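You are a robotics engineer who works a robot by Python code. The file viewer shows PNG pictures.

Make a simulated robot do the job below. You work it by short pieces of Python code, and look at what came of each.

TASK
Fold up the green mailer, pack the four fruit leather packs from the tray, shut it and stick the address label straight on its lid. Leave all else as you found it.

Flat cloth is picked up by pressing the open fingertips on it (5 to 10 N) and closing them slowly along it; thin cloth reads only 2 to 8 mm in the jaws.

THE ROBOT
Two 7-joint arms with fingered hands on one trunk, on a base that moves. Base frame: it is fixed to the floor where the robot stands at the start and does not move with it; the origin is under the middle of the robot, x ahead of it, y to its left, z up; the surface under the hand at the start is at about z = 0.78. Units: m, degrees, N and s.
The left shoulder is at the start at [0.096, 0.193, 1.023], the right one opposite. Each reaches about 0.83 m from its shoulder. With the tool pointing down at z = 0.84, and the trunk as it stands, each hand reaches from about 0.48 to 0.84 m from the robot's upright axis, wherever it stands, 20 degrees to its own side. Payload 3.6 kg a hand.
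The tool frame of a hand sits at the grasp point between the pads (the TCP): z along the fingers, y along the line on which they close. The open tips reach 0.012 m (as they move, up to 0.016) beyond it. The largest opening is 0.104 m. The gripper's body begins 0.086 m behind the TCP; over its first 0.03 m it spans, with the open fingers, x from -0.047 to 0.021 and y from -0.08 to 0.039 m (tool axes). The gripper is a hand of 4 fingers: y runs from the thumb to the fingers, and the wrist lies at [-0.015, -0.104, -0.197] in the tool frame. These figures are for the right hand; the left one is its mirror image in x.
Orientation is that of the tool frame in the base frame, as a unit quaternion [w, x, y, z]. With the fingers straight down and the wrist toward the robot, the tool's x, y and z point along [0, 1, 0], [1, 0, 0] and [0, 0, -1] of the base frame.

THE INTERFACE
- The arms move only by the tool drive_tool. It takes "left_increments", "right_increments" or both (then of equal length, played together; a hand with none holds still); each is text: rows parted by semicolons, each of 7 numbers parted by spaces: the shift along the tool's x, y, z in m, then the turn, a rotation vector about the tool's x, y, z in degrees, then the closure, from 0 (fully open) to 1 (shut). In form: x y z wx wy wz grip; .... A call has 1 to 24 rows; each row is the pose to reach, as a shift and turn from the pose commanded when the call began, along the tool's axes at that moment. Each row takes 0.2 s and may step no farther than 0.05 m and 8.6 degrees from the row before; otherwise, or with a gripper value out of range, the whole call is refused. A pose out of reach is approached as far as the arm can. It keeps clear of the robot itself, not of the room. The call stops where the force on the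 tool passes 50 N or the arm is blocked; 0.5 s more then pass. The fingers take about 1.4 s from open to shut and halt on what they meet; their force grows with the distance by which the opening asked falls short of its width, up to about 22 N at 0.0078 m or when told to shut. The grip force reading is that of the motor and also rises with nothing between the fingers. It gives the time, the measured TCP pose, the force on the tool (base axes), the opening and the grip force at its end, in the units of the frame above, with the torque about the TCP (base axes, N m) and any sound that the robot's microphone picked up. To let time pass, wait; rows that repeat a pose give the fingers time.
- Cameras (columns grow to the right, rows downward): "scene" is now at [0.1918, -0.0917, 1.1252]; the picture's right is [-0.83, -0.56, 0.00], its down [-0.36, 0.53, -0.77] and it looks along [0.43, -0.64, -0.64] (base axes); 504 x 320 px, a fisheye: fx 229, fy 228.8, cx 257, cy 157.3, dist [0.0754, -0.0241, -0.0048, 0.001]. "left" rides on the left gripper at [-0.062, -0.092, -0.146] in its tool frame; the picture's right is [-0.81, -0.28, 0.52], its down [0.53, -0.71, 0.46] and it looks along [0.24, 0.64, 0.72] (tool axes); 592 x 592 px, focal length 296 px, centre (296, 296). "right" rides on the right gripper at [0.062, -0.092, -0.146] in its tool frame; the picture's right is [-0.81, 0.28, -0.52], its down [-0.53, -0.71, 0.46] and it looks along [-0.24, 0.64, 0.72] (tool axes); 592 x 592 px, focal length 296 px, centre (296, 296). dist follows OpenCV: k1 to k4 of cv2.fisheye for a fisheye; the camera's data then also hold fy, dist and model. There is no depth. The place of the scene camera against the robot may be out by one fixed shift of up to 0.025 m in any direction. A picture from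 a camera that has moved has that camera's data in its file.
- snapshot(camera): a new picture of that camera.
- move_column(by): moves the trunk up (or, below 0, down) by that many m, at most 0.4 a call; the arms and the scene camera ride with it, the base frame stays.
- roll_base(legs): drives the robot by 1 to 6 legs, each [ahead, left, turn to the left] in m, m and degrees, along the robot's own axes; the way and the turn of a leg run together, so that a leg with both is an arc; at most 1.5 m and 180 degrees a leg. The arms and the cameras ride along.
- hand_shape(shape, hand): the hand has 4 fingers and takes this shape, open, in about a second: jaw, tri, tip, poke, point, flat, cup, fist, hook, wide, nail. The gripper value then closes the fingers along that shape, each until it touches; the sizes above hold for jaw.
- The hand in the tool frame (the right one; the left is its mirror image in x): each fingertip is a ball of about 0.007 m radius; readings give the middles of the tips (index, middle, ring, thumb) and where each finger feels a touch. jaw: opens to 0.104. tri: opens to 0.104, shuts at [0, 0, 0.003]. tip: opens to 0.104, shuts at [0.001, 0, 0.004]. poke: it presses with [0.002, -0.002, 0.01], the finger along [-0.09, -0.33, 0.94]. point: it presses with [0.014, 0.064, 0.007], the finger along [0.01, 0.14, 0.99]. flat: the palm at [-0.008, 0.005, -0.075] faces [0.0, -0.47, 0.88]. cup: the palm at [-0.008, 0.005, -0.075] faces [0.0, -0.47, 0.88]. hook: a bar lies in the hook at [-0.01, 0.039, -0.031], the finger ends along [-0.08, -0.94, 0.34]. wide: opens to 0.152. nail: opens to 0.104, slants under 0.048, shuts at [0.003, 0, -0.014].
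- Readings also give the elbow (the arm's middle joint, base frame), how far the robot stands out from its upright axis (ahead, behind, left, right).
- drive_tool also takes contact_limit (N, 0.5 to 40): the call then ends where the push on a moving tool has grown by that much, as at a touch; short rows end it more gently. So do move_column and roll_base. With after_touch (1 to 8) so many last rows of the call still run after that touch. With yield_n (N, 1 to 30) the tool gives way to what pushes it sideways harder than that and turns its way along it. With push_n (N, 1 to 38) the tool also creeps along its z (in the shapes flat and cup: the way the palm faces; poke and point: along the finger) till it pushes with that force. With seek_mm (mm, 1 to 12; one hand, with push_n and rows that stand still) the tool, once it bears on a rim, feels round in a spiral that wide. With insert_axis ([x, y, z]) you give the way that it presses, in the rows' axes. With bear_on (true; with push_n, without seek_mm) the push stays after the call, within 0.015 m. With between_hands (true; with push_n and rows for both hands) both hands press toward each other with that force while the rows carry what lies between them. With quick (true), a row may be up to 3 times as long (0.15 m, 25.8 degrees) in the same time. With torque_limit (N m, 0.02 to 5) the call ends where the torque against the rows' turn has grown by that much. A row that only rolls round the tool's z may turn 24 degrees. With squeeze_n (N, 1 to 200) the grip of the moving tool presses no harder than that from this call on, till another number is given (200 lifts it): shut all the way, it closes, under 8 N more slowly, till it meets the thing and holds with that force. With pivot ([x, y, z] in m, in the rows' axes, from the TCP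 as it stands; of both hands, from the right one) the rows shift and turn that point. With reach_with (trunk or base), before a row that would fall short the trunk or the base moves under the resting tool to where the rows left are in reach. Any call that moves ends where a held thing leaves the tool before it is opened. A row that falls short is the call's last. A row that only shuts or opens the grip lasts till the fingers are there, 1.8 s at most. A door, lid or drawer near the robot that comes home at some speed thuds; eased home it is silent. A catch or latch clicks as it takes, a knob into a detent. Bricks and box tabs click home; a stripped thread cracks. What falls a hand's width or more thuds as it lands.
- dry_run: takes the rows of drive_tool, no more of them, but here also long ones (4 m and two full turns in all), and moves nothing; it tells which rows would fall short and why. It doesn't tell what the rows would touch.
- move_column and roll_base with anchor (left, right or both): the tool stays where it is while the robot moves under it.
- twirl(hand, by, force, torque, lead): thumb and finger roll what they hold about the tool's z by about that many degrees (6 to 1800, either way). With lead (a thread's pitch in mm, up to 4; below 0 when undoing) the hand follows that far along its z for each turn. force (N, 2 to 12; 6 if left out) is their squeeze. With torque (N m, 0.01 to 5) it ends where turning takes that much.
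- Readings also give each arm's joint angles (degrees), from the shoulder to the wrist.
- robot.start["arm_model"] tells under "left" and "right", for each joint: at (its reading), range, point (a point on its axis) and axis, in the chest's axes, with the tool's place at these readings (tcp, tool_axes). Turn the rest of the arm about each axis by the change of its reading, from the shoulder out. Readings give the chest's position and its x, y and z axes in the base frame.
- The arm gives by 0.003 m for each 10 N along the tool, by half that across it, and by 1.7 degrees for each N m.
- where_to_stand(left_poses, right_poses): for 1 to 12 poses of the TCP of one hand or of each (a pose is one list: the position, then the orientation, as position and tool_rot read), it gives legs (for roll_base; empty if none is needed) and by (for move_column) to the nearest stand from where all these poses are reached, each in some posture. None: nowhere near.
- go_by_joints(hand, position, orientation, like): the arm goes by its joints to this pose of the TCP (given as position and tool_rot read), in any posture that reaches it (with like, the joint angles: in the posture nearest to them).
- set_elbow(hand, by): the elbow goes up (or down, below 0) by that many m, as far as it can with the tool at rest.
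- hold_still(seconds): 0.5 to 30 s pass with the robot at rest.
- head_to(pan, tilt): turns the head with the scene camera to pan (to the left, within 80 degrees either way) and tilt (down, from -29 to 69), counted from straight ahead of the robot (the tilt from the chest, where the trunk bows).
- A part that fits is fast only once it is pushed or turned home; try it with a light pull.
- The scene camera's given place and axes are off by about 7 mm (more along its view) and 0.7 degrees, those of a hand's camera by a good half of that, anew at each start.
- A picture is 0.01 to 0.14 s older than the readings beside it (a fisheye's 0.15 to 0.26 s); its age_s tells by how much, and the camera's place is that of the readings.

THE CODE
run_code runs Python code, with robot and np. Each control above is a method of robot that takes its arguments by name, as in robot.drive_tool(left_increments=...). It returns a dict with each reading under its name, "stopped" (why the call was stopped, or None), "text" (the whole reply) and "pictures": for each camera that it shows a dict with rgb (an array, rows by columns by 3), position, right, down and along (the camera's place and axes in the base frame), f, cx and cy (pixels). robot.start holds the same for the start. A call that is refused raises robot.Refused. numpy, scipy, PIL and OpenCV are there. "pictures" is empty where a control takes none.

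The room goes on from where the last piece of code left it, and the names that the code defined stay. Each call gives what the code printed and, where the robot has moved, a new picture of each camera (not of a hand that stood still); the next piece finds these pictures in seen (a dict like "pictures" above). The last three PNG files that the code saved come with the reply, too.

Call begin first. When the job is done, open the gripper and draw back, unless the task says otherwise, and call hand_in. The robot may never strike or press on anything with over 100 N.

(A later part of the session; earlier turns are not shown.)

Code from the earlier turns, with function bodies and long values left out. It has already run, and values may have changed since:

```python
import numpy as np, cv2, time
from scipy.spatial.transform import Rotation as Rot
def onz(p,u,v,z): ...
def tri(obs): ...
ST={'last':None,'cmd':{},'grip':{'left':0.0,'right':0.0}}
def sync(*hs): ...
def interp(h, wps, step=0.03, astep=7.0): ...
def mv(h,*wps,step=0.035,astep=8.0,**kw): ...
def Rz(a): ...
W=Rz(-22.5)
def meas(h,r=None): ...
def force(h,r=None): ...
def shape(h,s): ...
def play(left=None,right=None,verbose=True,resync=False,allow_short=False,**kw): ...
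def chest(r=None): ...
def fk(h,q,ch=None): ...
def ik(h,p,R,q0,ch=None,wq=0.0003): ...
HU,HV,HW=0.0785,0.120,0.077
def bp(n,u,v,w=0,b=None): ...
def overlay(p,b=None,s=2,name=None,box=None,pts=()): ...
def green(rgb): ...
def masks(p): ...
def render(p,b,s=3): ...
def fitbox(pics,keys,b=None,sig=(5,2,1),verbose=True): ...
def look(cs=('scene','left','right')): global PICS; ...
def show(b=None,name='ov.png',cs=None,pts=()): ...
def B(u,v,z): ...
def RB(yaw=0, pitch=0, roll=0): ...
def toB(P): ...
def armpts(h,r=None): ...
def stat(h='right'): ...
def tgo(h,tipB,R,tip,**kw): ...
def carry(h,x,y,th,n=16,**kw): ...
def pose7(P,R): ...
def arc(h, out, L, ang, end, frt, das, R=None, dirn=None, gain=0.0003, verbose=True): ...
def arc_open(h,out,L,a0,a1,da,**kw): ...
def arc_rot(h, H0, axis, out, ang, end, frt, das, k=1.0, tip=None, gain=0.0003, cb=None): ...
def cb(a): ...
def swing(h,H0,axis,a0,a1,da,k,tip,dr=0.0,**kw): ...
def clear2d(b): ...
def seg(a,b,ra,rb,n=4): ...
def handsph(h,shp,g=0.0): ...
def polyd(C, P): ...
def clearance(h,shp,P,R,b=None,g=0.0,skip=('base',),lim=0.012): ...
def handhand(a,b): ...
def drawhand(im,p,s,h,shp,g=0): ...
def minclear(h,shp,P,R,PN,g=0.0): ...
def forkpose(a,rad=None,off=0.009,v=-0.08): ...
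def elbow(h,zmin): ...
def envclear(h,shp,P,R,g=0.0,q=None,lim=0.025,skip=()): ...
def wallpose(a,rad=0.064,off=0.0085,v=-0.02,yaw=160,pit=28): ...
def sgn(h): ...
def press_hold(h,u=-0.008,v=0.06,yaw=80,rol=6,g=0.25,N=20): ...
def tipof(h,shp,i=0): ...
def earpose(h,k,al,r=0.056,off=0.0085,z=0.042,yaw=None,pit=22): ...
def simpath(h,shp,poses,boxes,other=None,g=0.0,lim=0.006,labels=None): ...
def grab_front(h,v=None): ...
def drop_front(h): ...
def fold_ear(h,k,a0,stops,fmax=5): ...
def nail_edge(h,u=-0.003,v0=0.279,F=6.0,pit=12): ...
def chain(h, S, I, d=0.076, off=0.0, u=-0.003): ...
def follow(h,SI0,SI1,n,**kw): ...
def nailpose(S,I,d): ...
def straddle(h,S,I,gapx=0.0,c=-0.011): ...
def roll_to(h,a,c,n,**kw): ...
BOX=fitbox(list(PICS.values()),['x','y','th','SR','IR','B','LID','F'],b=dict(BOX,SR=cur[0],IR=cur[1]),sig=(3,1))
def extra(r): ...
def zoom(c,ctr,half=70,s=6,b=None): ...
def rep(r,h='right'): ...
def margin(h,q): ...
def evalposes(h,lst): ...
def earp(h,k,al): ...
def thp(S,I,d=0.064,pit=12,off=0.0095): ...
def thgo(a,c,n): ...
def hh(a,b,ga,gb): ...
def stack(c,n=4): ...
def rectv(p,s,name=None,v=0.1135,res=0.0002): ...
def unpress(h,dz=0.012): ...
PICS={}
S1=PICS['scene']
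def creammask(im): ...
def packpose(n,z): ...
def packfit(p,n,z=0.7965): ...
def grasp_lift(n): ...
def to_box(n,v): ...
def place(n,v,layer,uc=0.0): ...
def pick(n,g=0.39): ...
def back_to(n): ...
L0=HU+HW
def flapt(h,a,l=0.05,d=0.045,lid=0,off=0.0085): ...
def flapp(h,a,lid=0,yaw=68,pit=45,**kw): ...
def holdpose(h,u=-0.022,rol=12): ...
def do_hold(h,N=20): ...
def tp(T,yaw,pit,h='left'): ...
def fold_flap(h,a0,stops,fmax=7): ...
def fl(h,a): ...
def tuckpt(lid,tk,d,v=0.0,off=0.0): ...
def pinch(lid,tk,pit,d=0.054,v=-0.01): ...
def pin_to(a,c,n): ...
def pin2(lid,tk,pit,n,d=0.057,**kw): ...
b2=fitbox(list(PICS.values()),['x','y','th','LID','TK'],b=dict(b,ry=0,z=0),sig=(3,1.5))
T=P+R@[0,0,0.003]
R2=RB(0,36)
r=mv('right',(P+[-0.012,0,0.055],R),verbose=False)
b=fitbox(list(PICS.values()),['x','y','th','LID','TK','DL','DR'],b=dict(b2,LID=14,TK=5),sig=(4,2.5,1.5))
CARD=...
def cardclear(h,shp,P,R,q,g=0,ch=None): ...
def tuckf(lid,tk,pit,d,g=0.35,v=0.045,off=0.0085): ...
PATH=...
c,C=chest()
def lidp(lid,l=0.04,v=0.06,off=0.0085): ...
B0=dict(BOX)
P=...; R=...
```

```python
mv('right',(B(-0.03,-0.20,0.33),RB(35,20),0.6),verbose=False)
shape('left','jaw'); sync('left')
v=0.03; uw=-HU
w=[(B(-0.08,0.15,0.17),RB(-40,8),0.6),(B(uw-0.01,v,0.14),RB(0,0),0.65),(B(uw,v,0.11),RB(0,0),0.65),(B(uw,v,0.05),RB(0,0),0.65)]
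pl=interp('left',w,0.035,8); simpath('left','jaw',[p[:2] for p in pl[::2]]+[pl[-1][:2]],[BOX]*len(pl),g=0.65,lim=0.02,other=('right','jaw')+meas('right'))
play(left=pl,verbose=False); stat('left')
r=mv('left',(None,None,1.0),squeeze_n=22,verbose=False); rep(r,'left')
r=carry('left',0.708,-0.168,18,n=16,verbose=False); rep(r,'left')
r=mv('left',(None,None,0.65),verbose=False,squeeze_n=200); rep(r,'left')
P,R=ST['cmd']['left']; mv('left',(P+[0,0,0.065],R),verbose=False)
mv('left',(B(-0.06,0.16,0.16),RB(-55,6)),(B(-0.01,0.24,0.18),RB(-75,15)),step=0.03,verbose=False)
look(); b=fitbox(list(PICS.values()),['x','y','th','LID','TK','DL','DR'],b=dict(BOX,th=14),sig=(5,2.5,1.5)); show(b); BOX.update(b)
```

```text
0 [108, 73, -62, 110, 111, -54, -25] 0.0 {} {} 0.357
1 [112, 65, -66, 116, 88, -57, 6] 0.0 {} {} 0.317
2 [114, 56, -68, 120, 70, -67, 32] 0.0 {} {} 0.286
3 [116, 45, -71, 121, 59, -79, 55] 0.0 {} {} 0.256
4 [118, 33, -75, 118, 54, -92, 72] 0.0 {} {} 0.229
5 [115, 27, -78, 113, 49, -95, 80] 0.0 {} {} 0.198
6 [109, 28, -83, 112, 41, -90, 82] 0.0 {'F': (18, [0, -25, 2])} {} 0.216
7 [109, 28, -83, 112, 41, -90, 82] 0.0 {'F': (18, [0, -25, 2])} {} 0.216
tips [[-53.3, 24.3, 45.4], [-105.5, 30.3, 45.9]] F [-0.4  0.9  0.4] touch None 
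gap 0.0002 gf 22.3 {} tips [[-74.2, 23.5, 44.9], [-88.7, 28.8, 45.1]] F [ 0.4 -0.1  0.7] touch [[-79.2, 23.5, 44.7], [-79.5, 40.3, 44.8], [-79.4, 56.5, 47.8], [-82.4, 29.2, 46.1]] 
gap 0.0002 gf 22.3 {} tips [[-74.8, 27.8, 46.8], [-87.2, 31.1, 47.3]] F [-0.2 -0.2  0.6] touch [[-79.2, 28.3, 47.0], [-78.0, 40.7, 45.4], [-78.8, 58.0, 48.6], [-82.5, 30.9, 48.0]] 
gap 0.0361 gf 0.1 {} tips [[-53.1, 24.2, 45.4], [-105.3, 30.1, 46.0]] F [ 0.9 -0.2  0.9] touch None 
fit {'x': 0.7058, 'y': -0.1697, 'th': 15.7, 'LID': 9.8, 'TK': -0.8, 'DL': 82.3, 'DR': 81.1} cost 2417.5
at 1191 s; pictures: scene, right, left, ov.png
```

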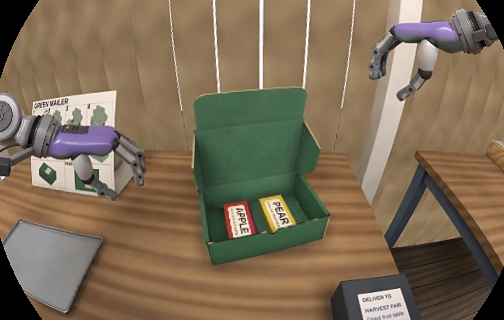

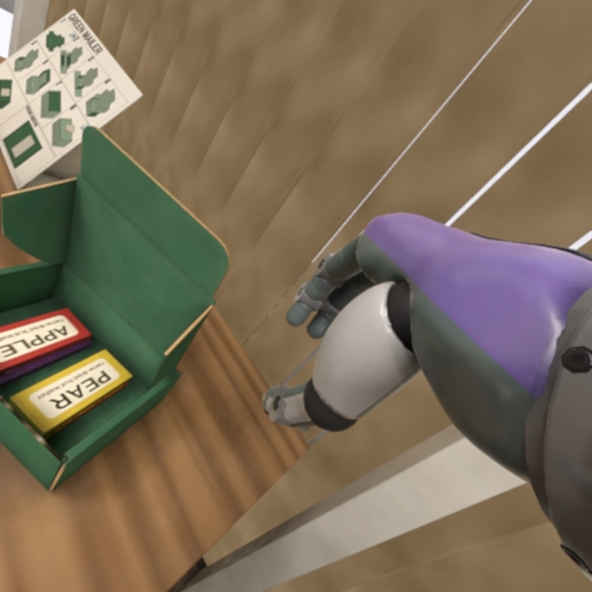

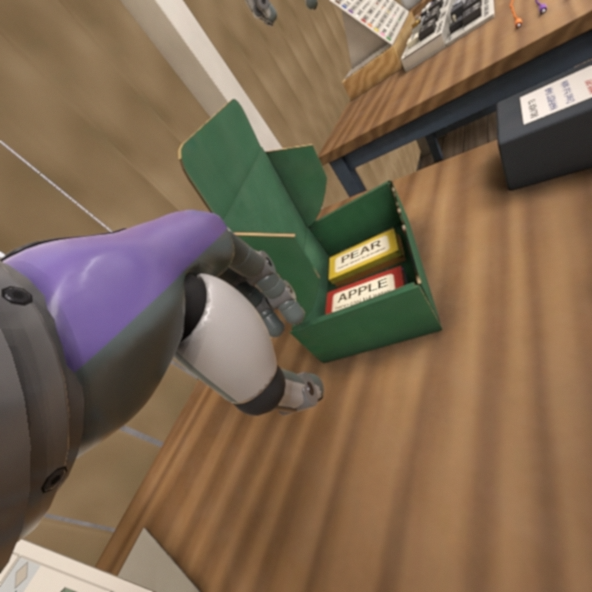

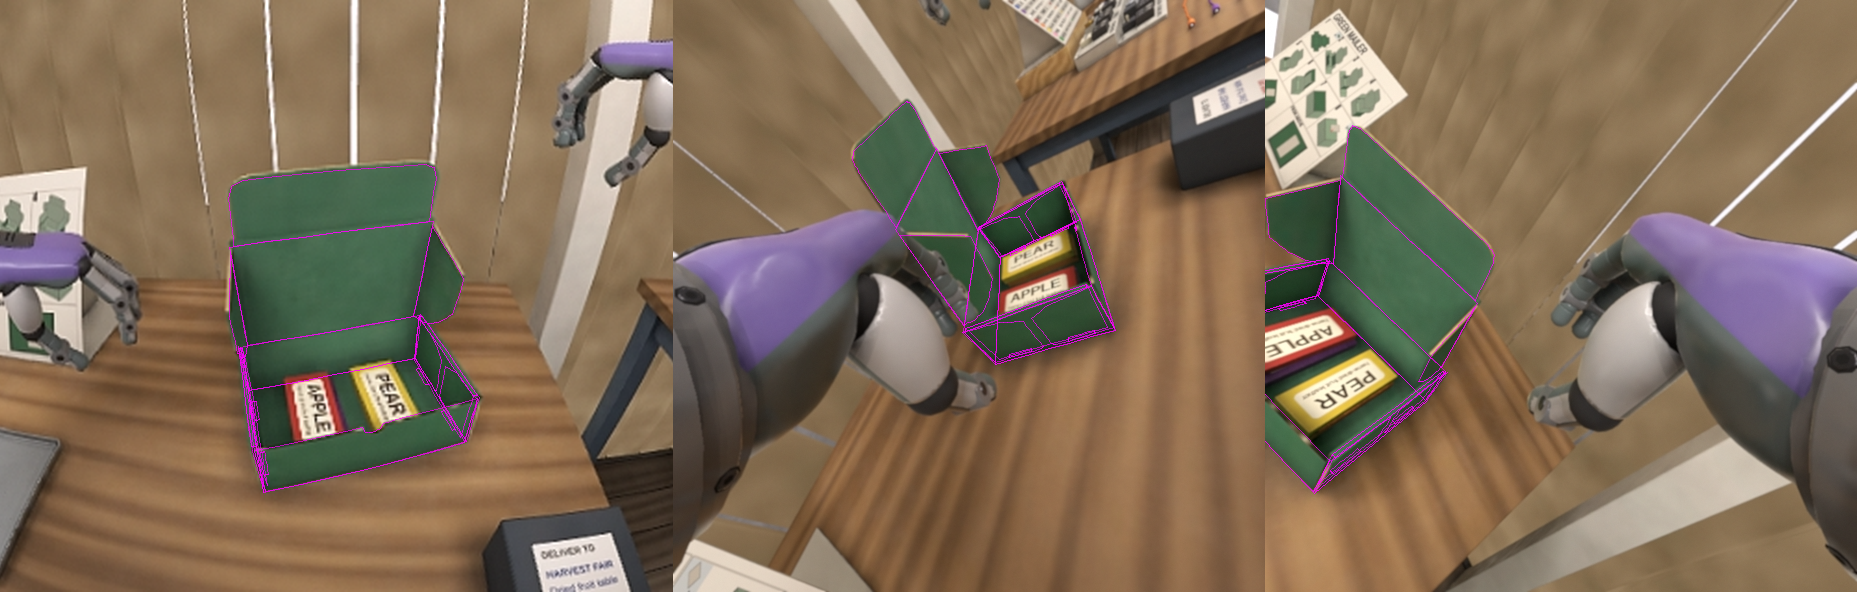

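```python
ev=Rz(BOX['th'])@[0,1,0]; eu=Rz(BOX['th'])@[1,0,0]
shape('left','point'); sync('left')
P0,R0,_=lidp(BOX['LID'],l=0.022,v=0.062)
w=[(P0+ev*0.10+eu*0.0+[0,0,0.02],R0,0),(P0+ev*0.08+eu*0.018,R0,0),(P0+eu*0.018,R0,0)]
pl=interp('left',w,0.03,7); q=ST['last']['left_joint angles']
for p in pl:
    q,e1,_=ik('left',p[0],p[1],q); print(np.round(q).astype(int).tolist(),round(e1,3),clearance('left','point',*p[:2],lim=0.015),cardclear('left','point',p[0],p[1],q))
```

```text
[115, 73, -76, 102, 123, -52, -42] 0.0 {} 0.239
[111, 68, -75, 92, 129, -55, -52] 0.0 {} 0.216
[108, 63, -74, 82, 134, -59, -61] 0.0 {} 0.182
[106, 56, -72, 68, 138, -66, -70] 0.0 {} 0.149
[106, 47, -71, 51, 140, -75, -79] 0.0 {} 0.109
[106, 43, -71, 46, 140, -76, -81] 0.0 {} 0.093
[106, 39, -71, 39, 139, -77, -83] 0.0 {} 0.078
[106, 37, -72, 41, 139, -74, -81] 0.0 {} 0.074
[107, 35, -72, 41, 138, -72, -80] 0.0 {} 0.074
[107, 32, -73, 41, 138, -70, -79] 0.0 {} 0.08
at 1193 s; pictures: scene, left
```

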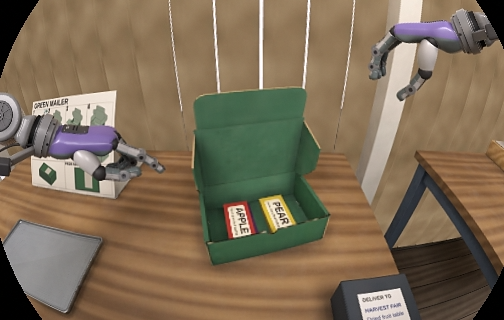

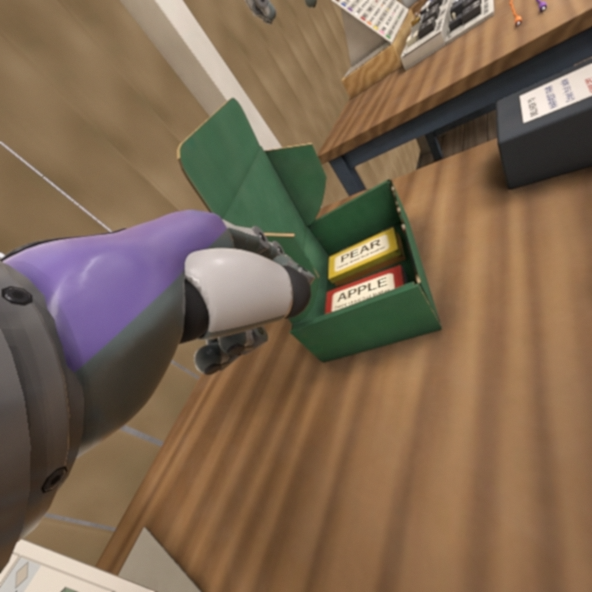

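```python
play(left=pl,verbose=False); stat('left')
for k in (0.008,0.004,0.001,-0.001):
    r=mv('left',(P0+eu*k,R0),verbose=False); stat('left')
    if r.get('left_touch') is not None: break
VR=0.055
P,R=pinch(BOX['LID'],BOX['TK'],10,d=0.058,v=VR); zt=R[:,2]
w=[(B(-0.02,-0.08,0.35),RB(15,14),0.6),(P-zt*0.05,R,0.6)]
pl=interp('right',w,0.035,8); print([clearance('right','jaw',*p[:2],g=0.6,lim=0.015) for p in pl])
play(right=pl,verbose=False); print(np.round(ST['last']['right_joint angles']))
r=mv('right',(P,R,0.6),step=0.015,verbose=False); rep(r)
r=mv('right',(None,None,1.0),squeeze_n=22,verbose=False); rep(r)
def pin2(lid,tk,pit,d=0.057,**kw):
    P,R=pinch(lid,tk,pit,d=d,v=VR); r=mv('right',(P,R,1.0),step=0.005,astep=4,verbose=False,**kw); print((lid,tk,pit),end=' '); rep(r); print('    L',end=' '); stat('left'); return r
for a in [(10,8,28),(9,18,42),(7,30,50)]:
    r=pin2(*a)
    if np.linalg.norm(force('right'))>14: print('FORCE'); break
look(); b=fitbox(list(PICS.values()),['x','y','th','LID','TK'],b=dict(BOX,LID=a[0]+2,TK=a[1]-5),sig=(3,1.5)); show(b)
```

```text
tips [[102.6, 60.4, 104.1], [100.0, 101.6, 113.4]] F [-0.4  0.5 -0.1] touch None 
tips [[90.7, 59.2, 104.2], [88.1, 100.4, 113.4]] F [-0.5 -0.1  0. ] touch None 
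tips [[87.6, 60.1, 104.1], [85.0, 101.3, 113.3]] F [ 0.4 -0.3  0.2] touch None 
tips [[84.5, 59.6, 102.7], [81.9, 100.8, 111.9]] F [-0.4  0.9 -0.5] touch None 
tips [[83.8, 60.8, 104.1], [82.0, 101.3, 114.5]] F [ 0.  -0.2  0.9] touch [None, None, None, [74.1, 109.3, 109.0]] 
[{}, {}, {}, {}, {}, {}, {}, {}, {}]
[144.  14. -79.  82.  70. -81.  54.]
gap 0.0426 gf 0.0 {} tips [[70.7, 59.4, 286.7], [14.9, 54.3, 278.3]] F [ 0.  -0.2  0.1] touch None 
gap 0.0 gf 21.8 {} tips [[46.1, 59.4, 284.1], [34.0, 54.6, 283.0]] F [-1.   0.9 -0.2] touch [[41.3, 59.3, 282.7], [41.5, 43.6, 283.2], [41.3, 26.1, 284.6], [39.4, 54.1, 282.9]] 
(10, 8, 28) gap 0.0 gf 22.6 {} tips [[36.8, 59.1, 282.2], [25.4, 54.7, 278.7]] F [-0.5  1.   1.4] touch [[32.9, 60.0, 280.8], [33.1, 43.2, 280.7], [31.9, 26.3, 283.7], [30.3, 55.1, 279.5]] 
    L tips [[82.5, 60.4, 102.6], [80.8, 100.9, 112.9]] F [-0.7 -0.1  0.4] touch None 
(9, 18, 42) gap 0.0 gf 22.0 {} tips [[31.1, 58.4, 281.6], [20.9, 53.9, 275.5]] F [-2.3  0.3  4.2] touch [[27.7, 59.0, 281.5], [27.6, 43.0, 280.4], [26.8, 26.4, 282.0], [26.2, 54.4, 276.4]] 
    L tips [[83.2, 60.7, 103.0], [80.8, 101.5, 112.9]] F [ 2.3 -0.1  0.4] touch [None, None, None, [73.8, 108.4, 108.8]] 
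(7, 30, 50) gap 0.0 gf 22.2 {} tips [[28.4, 59.5, 281.5], [18.0, 55.0, 273.4]] F [-3.9 -1.   8.3] touch [[17.6, 61.3, 291.2], [23.7, 44.3, 278.2], [22.0, 27.4, 281.4], [23.1, 55.1, 274.8]] 
    L tips [[82.8, 60.1, 105.7], [80.9, 101.7, 115.9]] F [ 4.5 -0.5  1.7] touch [None, None, None, [72.8, 106.5, 110.8]] 
fit {'x': 0.7046, 'y': -0.1687, 'th': 14.6, 'LID': 11.0, 'TK': 19.1} cost 1604.2
at 1207 s; pictures: scene, right, left, ov.png
```

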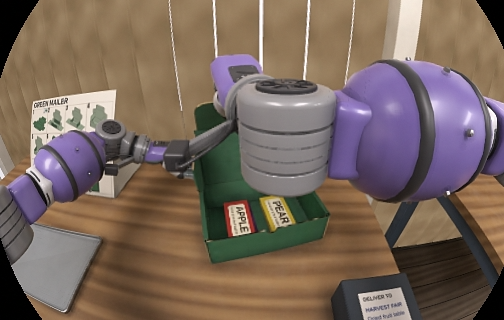

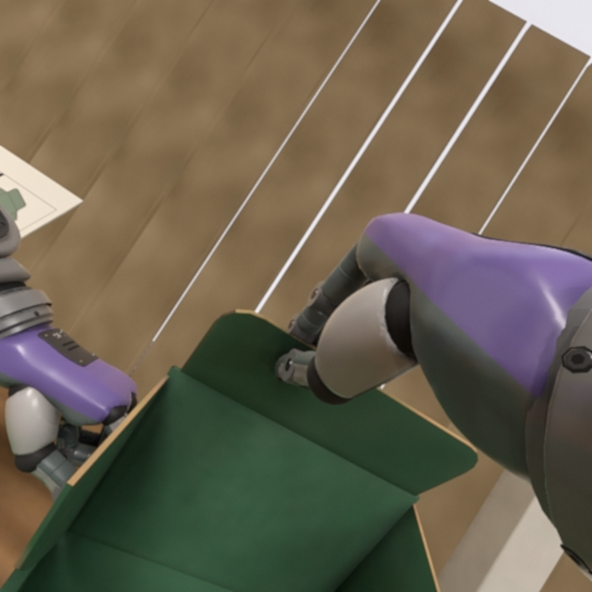

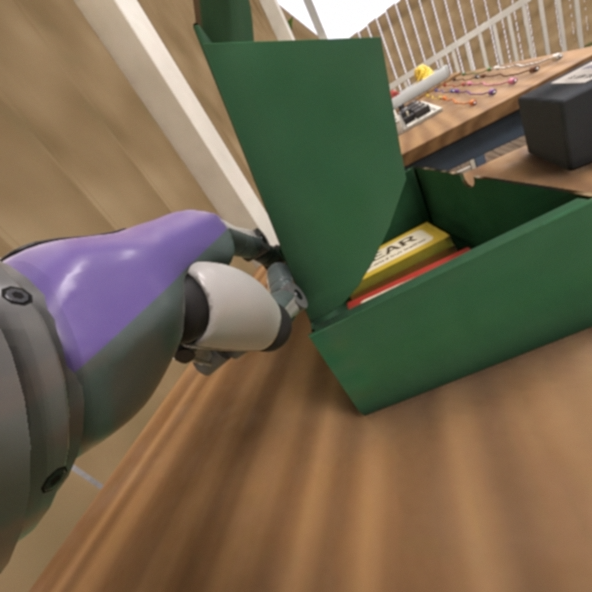

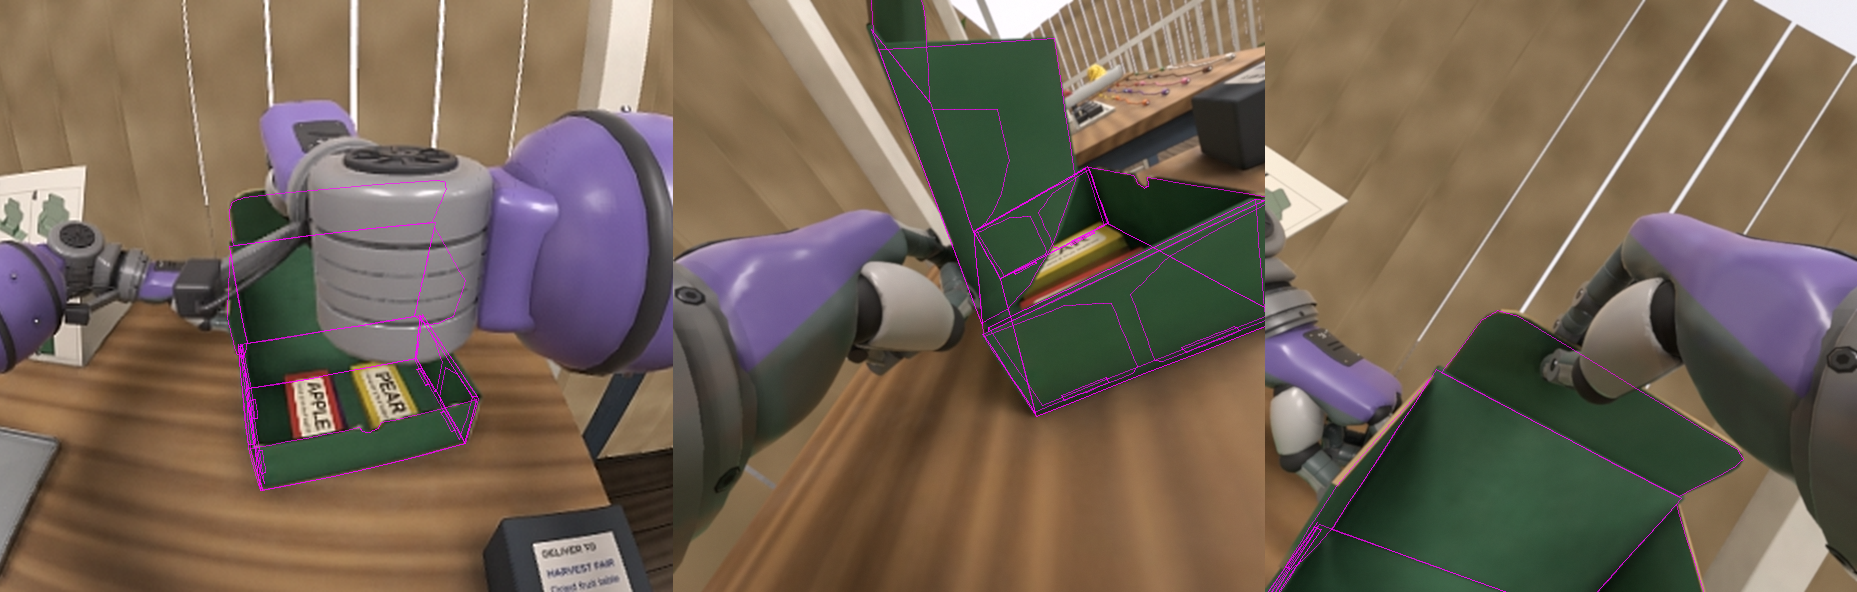

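```python
print(W.T@np.array(ST['last']['right_moment']))
for a in [(7,38,54),(7,46,57),(7,55,60)]:
    r=pin2(*a); print('    M',np.round(Rz(-BOX['th'])@W.T@np.array(r['right_moment']),2))
    if np.linalg.norm(force('right'))>20: print('FORCE'); break
look(); b=fitbox(list(PICS.values()),['x','y','th','LID','TK'],b=dict(b,LID=a[0]+3,TK=a[1]-10),sig=(3,1.5)); show(b)
```

```text
[-0.16799609  0.22265963  0.1       ]
(7, 38, 54) gap 0.0 gf 21.9 {} tips [[20.1, 58.5, 275.7], [10.9, 54.5, 266.5]] F [-3.1 -1.5  8.5] touch [[16.1, 59.1, 273.6], [15.1, 43.1, 272.5], [14.4, 25.8, 274.4], [15.0, 53.3, 269.9]] 
    L tips [[82.7, 60.3, 105.7], [79.1, 100.6, 114.8]] F [ 3.1 -0.2  0.6] touch [None, None, None, [72.6, 106.8, 111.0]] 
    M [-0.09  0.17  0.12]
(7, 46, 57) gap 0.0 gf 22.1 {} tips [[15.5, 61.0, 270.1], [7.5, 54.1, 261.5]] F [-4.7 -2.4 11.7] touch [[11.7, 61.1, 267.5], [12.4, 42.6, 267.1], [10.8, 27.5, 269.8], [10.7, 53.5, 265.0]] 
    L tips [[82.3, 60.3, 106.0], [80.0, 101.7, 115.4]] F [ 4.  -0.5  1. ] touch [None, None, None, [73.4, 107.7, 110.9]] 
    M [-0.14  0.11  0.09]
(7, 55, 60) gap 0.0 gf 21.9 {} tips [[9.8, 61.7, 262.6], [2.3, 54.8, 253.5]] F [-5.2 -2.2  7.9] touch [[8.7, 61.2, 258.9], [7.2, 43.5, 260.1], [4.1, 27.2, 261.4], [5.3, 54.4, 257.3]] 
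    L tips [[82.8, 60.4, 106.2], [80.4, 101.8, 115.6]] F [ 5.3 -0.9  0.8] touch [None, None, None, [74.2, 108.0, 111.0]] 
    M [-0.15 -0.01  0.03]
fit {'x': 0.7048, 'y': -0.1681, 'th': 14.9, 'LID': 10.2, 'TK': 47.4} cost 1470.0
at 1209 s; pictures: scene, right, ov.png
```

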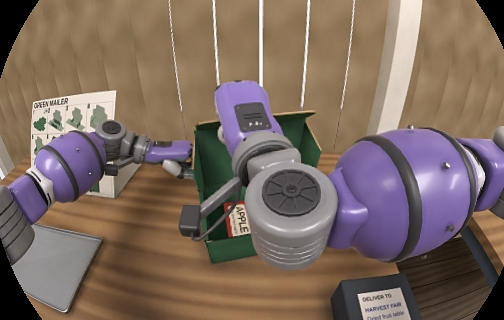

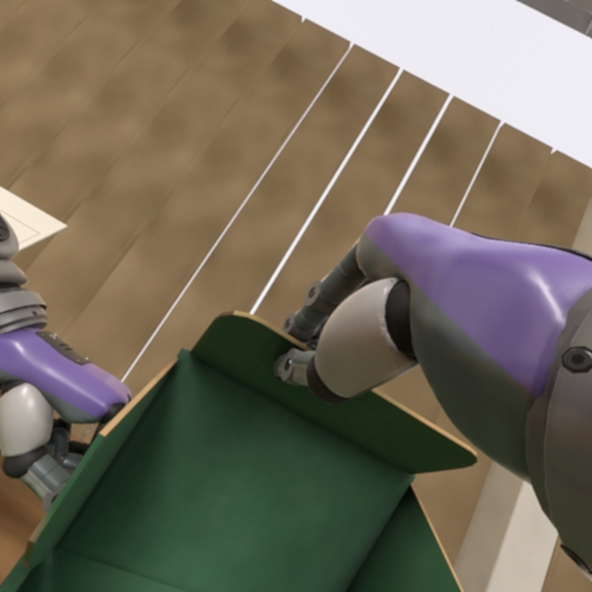

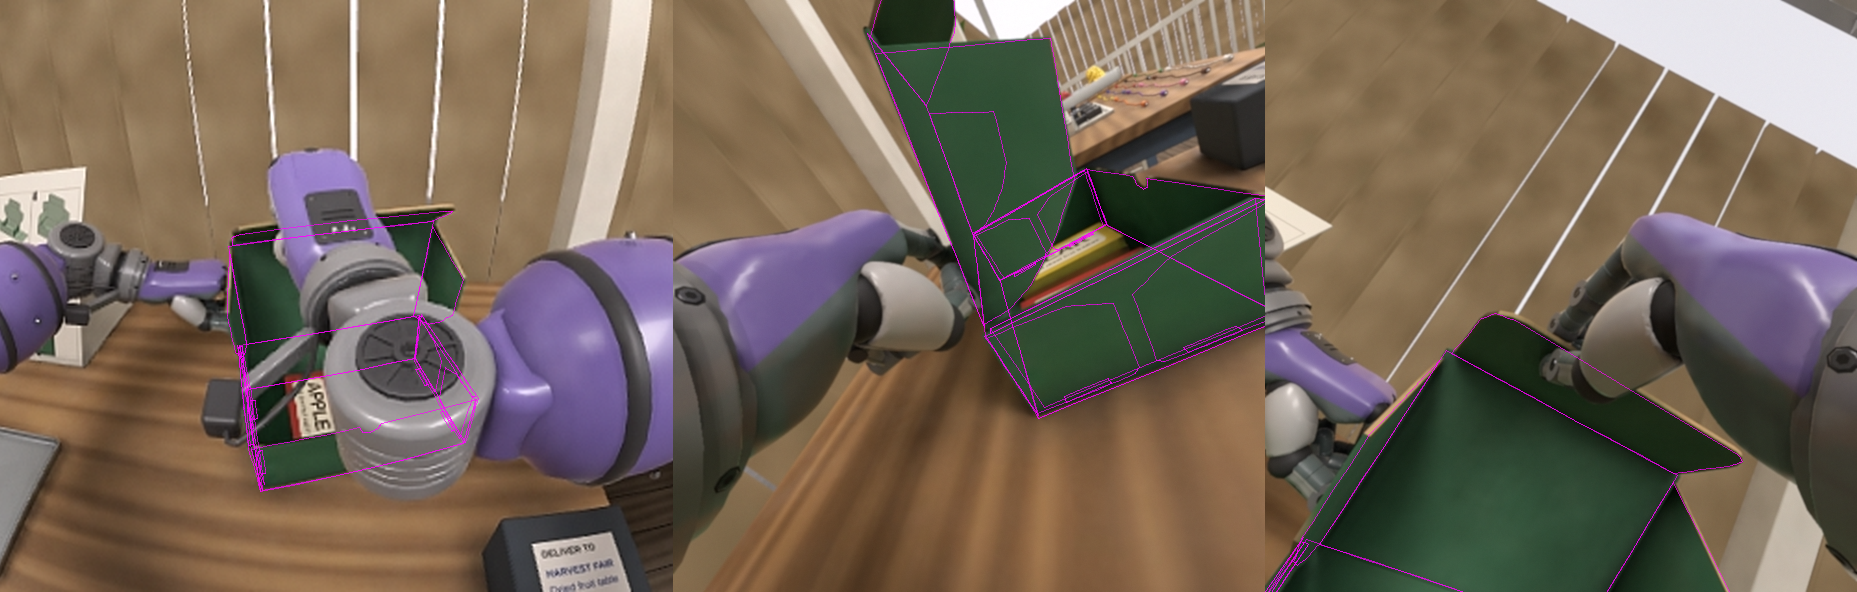

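```python
BOX.update(x=b['x'],y=b['y'],th=b['th'])
for a in [(10,60,62),(11,72,64),(11,84,66)]:
    r=pin2(*a); print('    M',np.round(Rz(-BOX['th'])@W.T@np.array(r['right_moment']),2))
    if np.linalg.norm(force('right'))>20: print('FORCE'); break
print(np.round(ST['last']['right_joint angles']),np.round(armpts('right')[3:6],3).tolist())
look(); b=fitbox(list(PICS.values()),['x','y','th','LID','TK'],b=dict(b,LID=a[0]+1,TK=a[1]-4),sig=(3,1.5)); show(b)
```

```text
(10, 60, 62) gap 0.0 gf 22.6 {} tips [[-0.2, 61.0, 253.3], [-6.4, 53.0, 244.4]] F [-4.1 -4.1  7.5] touch [[-1.4, 60.5, 250.0], [-2.0, 43.0, 249.9], [-5.6, 26.0, 250.9], [-4.9, 53.4, 248.4]] 
    L tips [[82.2, 59.2, 106.0], [78.8, 100.4, 115.3]] F [ 4.6 -0.6  0.8] touch [None, None, None, [72.1, 107.4, 110.4]] 
    M [-0.16 -0.04  0.06]
(11, 72, 64) gap 0.0 gf 21.6 {} tips [[-6.2, 61.4, 241.2], [-12.9, 53.6, 229.9]] F [-2.9 -3.5  7.3] touch [[-6.6, 60.7, 237.5], [-5.5, 41.9, 237.4], [-12.4, 26.4, 239.1], [-12.4, 54.1, 235.5]] 
    L tips [[81.5, 59.7, 105.9], [78.4, 101.2, 115.3]] F [3.  1.4 0.6] touch [None, None, None, [71.8, 107.9, 110.6]] 
    M [-0.07 -0.13  0.01]
(11, 84, 66) gap 0.0 gf 21.8 {} tips [[-7.1, 59.9, 231.2], [-13.8, 53.9, 218.5]] F [-4.4 -2.8 11.3] touch [[-7.0, 59.2, 227.4], [-2.3, 38.8, 226.7], [-12.6, 27.8, 226.5], [-20.3, 54.2, 223.7]] 
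    L tips [[81.5, 59.4, 105.7], [78.4, 100.9, 115.1]] F [4.1 0.1 0.4] touch [None, None, None, [71.4, 107.8, 110.5]] 
    M [-0.19 -0.44 -0.09]
[ 118.   26. -104.  125.  -28.  -89.  101.] [[0.495, -0.472, 1.048], [0.506, -0.379, 1.025], [0.469, -0.19, 0.989]]
fit {'x': 0.7043, 'y': -0.1677, 'th': 14.1, 'LID': 12.2, 'TK': 80.3} cost 1503.5
at 1213 s; pictures: scene, right, ov.png
```

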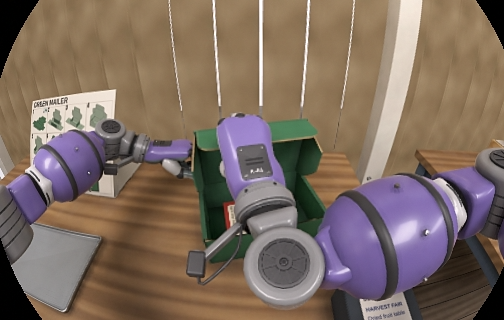

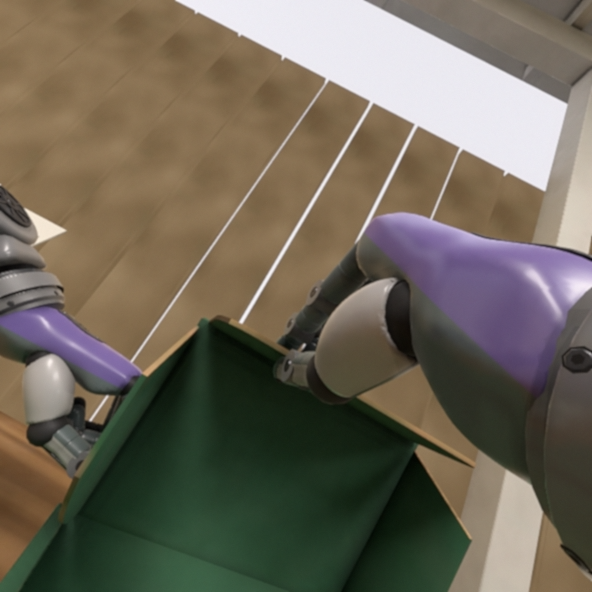

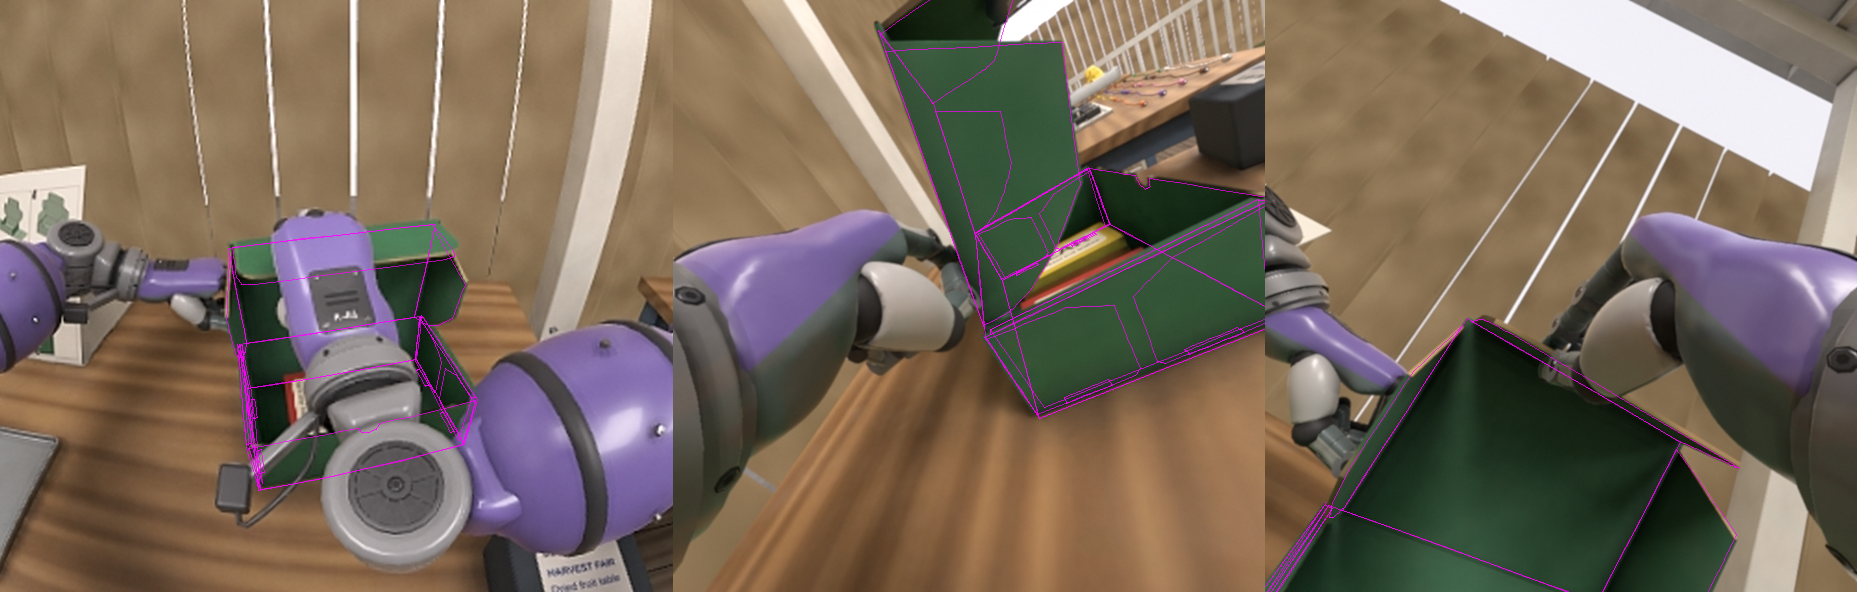

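```python
for g in (0.85,0.6,0.3):
    r=mv('right',(None,None,g),squeeze_n=200,verbose=False); rep(r)
P,R=ST['cmd']['right']; r=mv('right',(P+[-0.004,0,0.018],R),step=0.01,verbose=False); rep(r)
look(); b=fitbox(list(PICS.values()),['x','y','th','LID','TK'],b=dict(b,LID=12,TK=45),sig=(4,2.5,1.5)); show(b); stat('left')
```

```text
gap 0.0186 gf 0.1 {} tips [[-1.8, 59.5, 247.8], [-15.9, 53.4, 217.0]] F [-1.1  0.9  1. ] touch [[-4.9, 58.9, 241.6], [-4.4, 43.0, 241.5], [-8.2, 27.0, 242.8], None] 
gap 0.0425 gf 0.1 {} tips [[2.0, 60.0, 257.5], [-19.9, 53.4, 205.8]] F [ 0.3 -0.1  0.8] touch None 
gap 0.0727 gf 0.0 {} tips [[8.1, 59.0, 272.2], [-25.3, 53.7, 190.5]] F [-0.4 -0.1 -0.1] touch None 
gap 0.0729 gf 0.0 {} tips [[8.3, 59.7, 278.4], [-28.1, 54.4, 197.9]] F [ 0.  -0.1  0.6] touch None 
fit {'x': 0.7045, 'y': -0.166, 'th': 14.3, 'LID': 13.1, 'TK': 50.1} cost 2379.0
tips [[80.6, 60.8, 104.1], [77.0, 101.8, 113.6]] F [ 0.7 -0.5  0.5] touch [None, None, None, [70.5, 108.3, 108.4]]
at 1218 s; pictures: scene, right, ov.png
```

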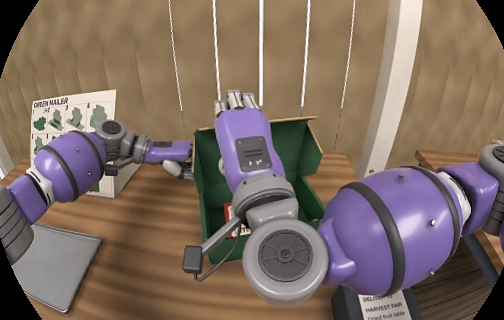

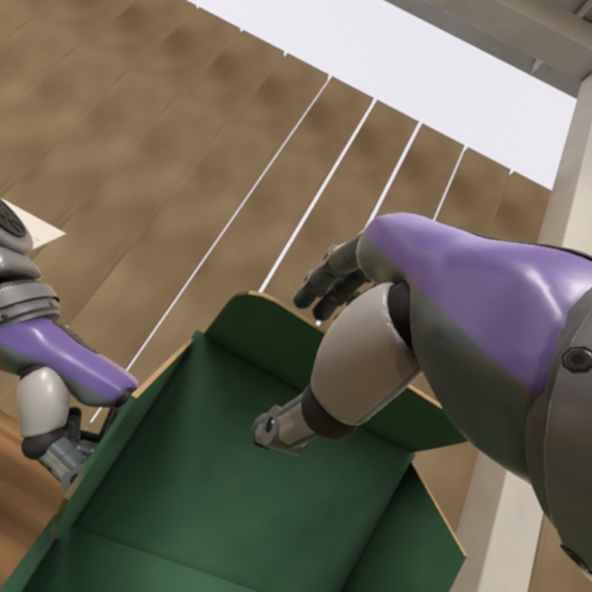

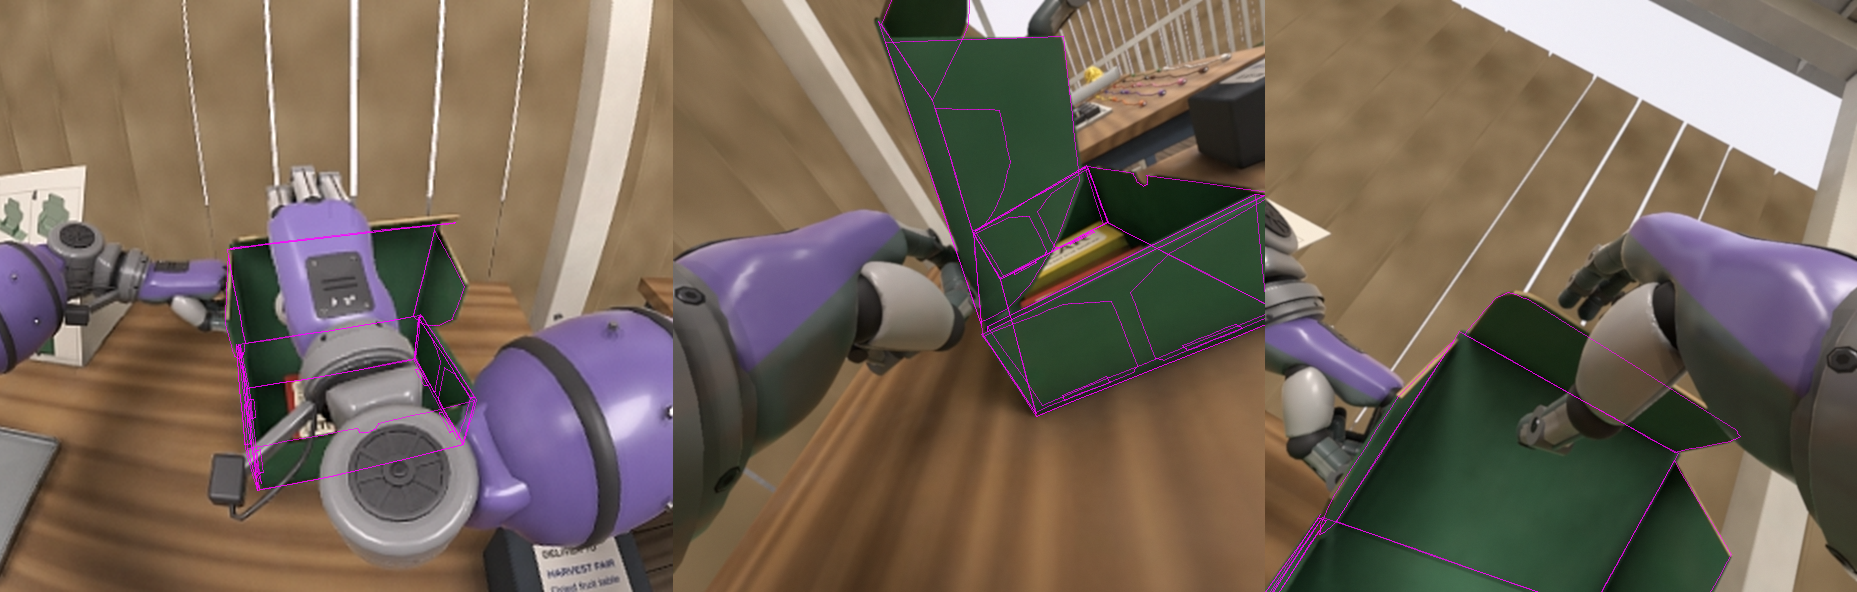

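```python
BOX.update(x=b['x'],y=b['y'],th=b['th'],LID=b['LID'],TK=b['TK']); VR=0.068
P,R,g=tuckf(13,50,38,0.060,g=0.3,v=VR,off=0.022); print(clearance('right','jaw',P,R,g=g,lim=0.02))
pl=interp('right',[(P,R,g)],0.02,6); print([clearance('right','jaw',*p[:2],g=g,lim=0.008) for p in pl])
play(right=pl,verbose=False); stat('right')
def tk_to(a,c,n,left=None):
    ts=np.linspace(0,1,n+1)[1:]; A=[np.array(a)+(np.array(c)-np.array(a))*t for t in ts]
    kw={} if left is None else {'left':[lidp(x[0]+left[2],l=left[0],v=left[1]) for x in A]}
    r=play(right=[tuckf(*x,g=0.3,v=VR) for x in A],verbose=False,**kw); print(c,end=' '); rep(r); print('    L',end=' '); stat('left'); return r
cur=(13,46,38,0.060); mv('right',tuckf(*cur,g=0.3,v=VR),step=0.008,verbose=False); stat('right')
for nx in [(13,62,36,0.058),(13,80,34,0.055),(14,98,32,0.052)]:
    r=tk_to(cur,nx,3); cur=nx
    if np.linalg.norm(force('right'))>16 or r.get('right_touch') is None: print('STOP'); break
look(); b=fitbox(list(PICS.values()),['x','y','th','LID','TK'],b=dict(BOX,LID=cur[0],TK=cur[1]),sig=(3,1.5)); show(b)
```

```text
{'TK': (16, [-11, 43, 3])}
[{}, {}, {}, {}, {}]
tips [[1.7, 73.8, 271.7], [-68.5, 68.4, 218.1]] F [-0.2 -0.  -0.1] touch None 
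tips [[-1.6, 73.6, 262.4], [-71.7, 68.4, 208.8]] F [0.1 0.3 0.8] touch None 
(13, 62, 36, 0.058) gap 0.0735 gf 0.0 {} tips [[-7.8, 72.2, 250.0], [-80.1, 66.8, 198.1]] F [-0.4 -0.1  1.3] touch [[-10.3, 72.4, 244.1], [-10.7, 56.0, 245.1], None, None] 
    L tips [[79.5, 59.6, 104.1], [77.1, 100.6, 113.4]] F [-0.1 -0.3 -0.2] touch None 
(13, 80, 34, 0.055) gap 0.0753 gf 0.0 {} tips [[-9.3, 73.9, 232.6], [-83.9, 68.2, 182.9]] F [-1.6  0.3  3.1] touch [[-10.9, 74.5, 226.1], [-6.8, 55.7, 226.7], None, None] 
    L tips [[80.4, 58.5, 104.1], [77.9, 99.5, 113.4]] F [0.1 0.8 0.5] touch None 
(14, 98, 32, 0.052) gap 0.0727 gf 0.1 {} tips [[-9.0, 75.5, 214.4], [-83.5, 68.6, 167.6]] F [-1.2 -0.5  3.7] touch [None, [-3.3, 61.2, 208.4], None, None] 
    L tips [[80.3, 58.6, 103.7], [77.9, 99.5, 113.0]] F [0.1 0.  0. ] touch None 
fit {'x': 0.7033, 'y': -0.1679, 'th': 14.2, 'LID': 17.2, 'TK': 98.7} cost 3272.3
at 1223 s; pictures: scene, right, ov.png
```

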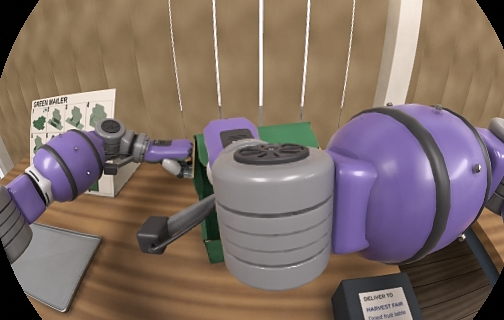

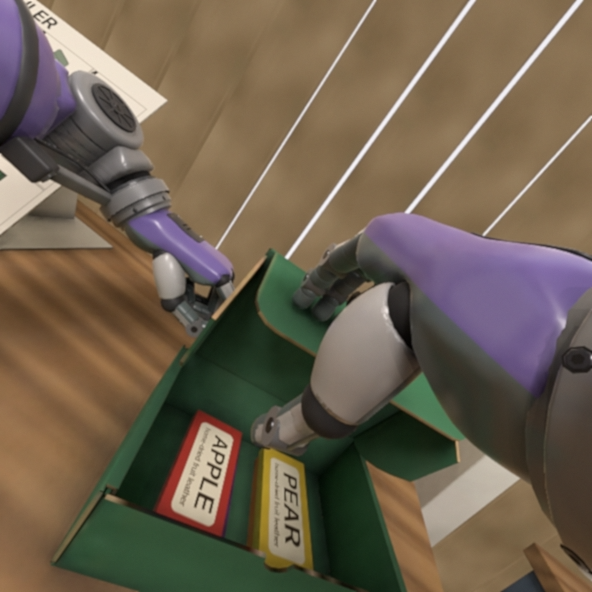

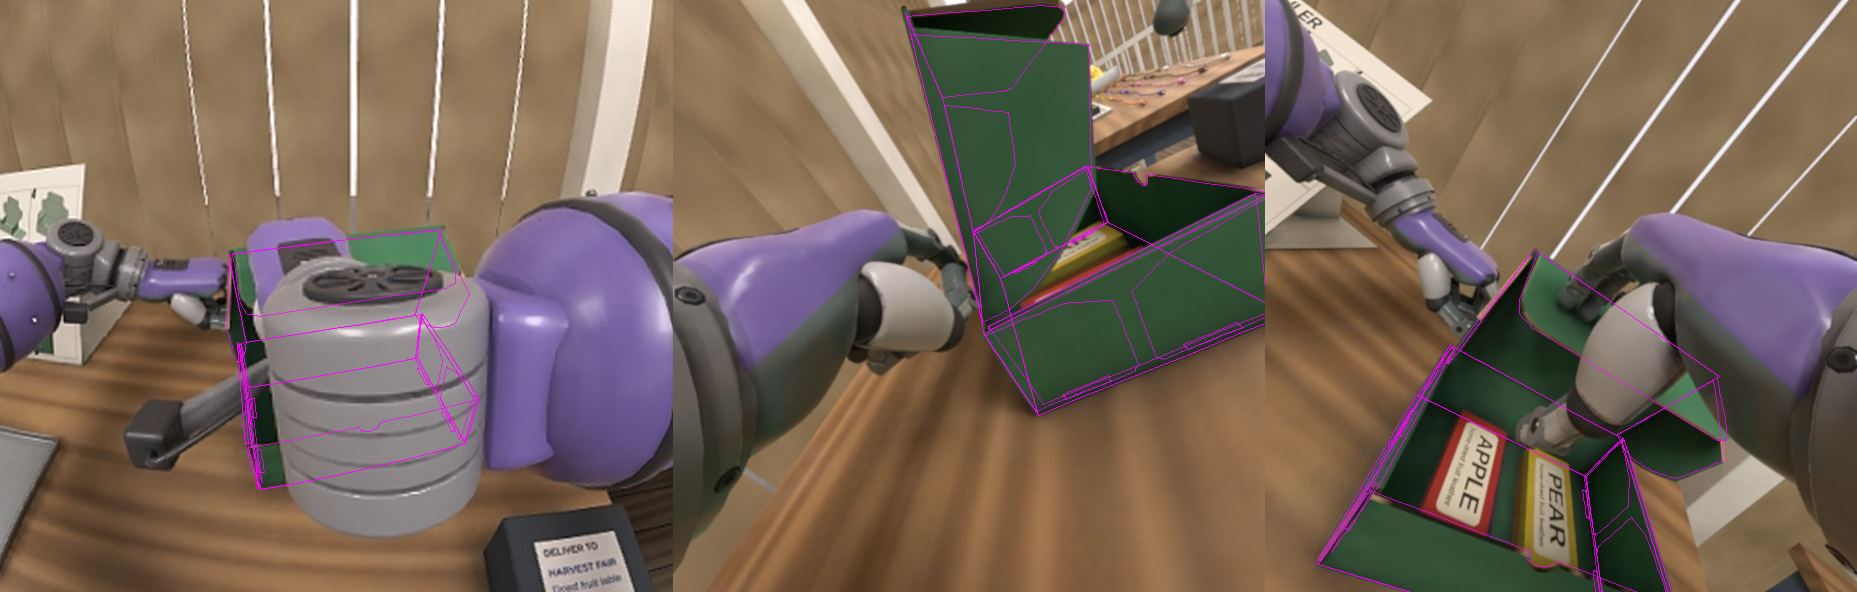

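```python
BOX.update(x=b['x'],y=b['y'],th=b['th'])
print('now',np.round(toB(ST['cmd']['right'][0]),4),'model',[(a,np.round(toB(tuckf(*a,g=0.3,v=VR)[0]),4)) for a in [(17,98,32,0.044),(17,100,32,0.045)]])
P,R,_=lidp(17,l=0.04,v=0.062,off=0.013); mv('left',(P,R),step=0.008,verbose=False); mv('left',lidp(17,l=0.04,v=0.062),verbose=False); stat('left')
cur=(17,98,32,0.044)
for nx in [(26,100,31,0.043),(36,101,30,0.042),(45,101,29,0.041)]:
    r=tk_to(cur,nx,4,left=(0.04,0.062,0)); cur=nx
    if np.linalg.norm(force('right'))>14 or np.linalg.norm(force('left'))>16 or r.get('right_touch') is None: print('STOP'); break
look(); b=fitbox(list(PICS.values()),['x','y','th','LID','TK'],b=dict(BOX,LID=cur[0],TK=cur[1]),sig=(3,1.5)); show(b); print(np.round(ST['last']['right_joint angles']))
```

```text
now [-0.0463  0.0695  0.1922] model [((17, 98, 32, 0.044), array([-0.0475,  0.068 ,  0.1908])), ((17, 100, 32, 0.045), array([-0.048 ,  0.068 ,  0.1889]))]
tips [[76.3, 60.0, 122.5], [73.7, 100.8, 132.4]] F [ 0.2  0.7 -0.5] touch None 
(26, 100, 31, 0.043) gap 0.0725 gf 0.1 {} tips [[-26.8, 73.7, 195.8], [-101.5, 68.2, 150.3]] F [-1.5  1.1  4.3] touch [None, [-20.4, 59.2, 189.3], None, None] 
    L tips [[68.9, 60.5, 120.4], [65.0, 101.0, 131.1]] F [ 0.6 -1.1 -0.4] touch None 
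(36, 101, 30, 0.042) gap 0.0722 gf 0.1 {} tips [[-44.2, 71.8, 176.5], [-120.0, 67.1, 131.4]] F [-1.4 -1.1  2.9] touch [[-36.8, 76.2, 170.8], None, None, None] 
    L tips [[63.9, 60.7, 119.5], [57.3, 100.0, 133.2]] F [3.5 0.5 3.5] touch [None, None, None, [49.4, 108.2, 126.3]] 
(45, 101, 29, 0.041) gap 0.0723 gf 0.0 {} tips [[-56.6, 72.6, 154.9], [-133.7, 67.7, 112.9]] F [-1.1  0.5  1.5] touch [None, [-45.4, 56.7, 166.9], None, None] 
    L tips [[58.5, 61.5, 116.4], [50.3, 101.4, 129.0]] F [3.1 0.7 2.9] touch [None, None, None, [42.8, 110.0, 122.2]] 
fit {'x': 0.6944, 'y': -0.1733, 'th': 17.8, 'LID': 25.8, 'TK': 111.5} cost 3583.0
[119.  24. -95. 137.  16. -97.  95.]
at 1228 s; pictures: scene, right, left, ov.png
```

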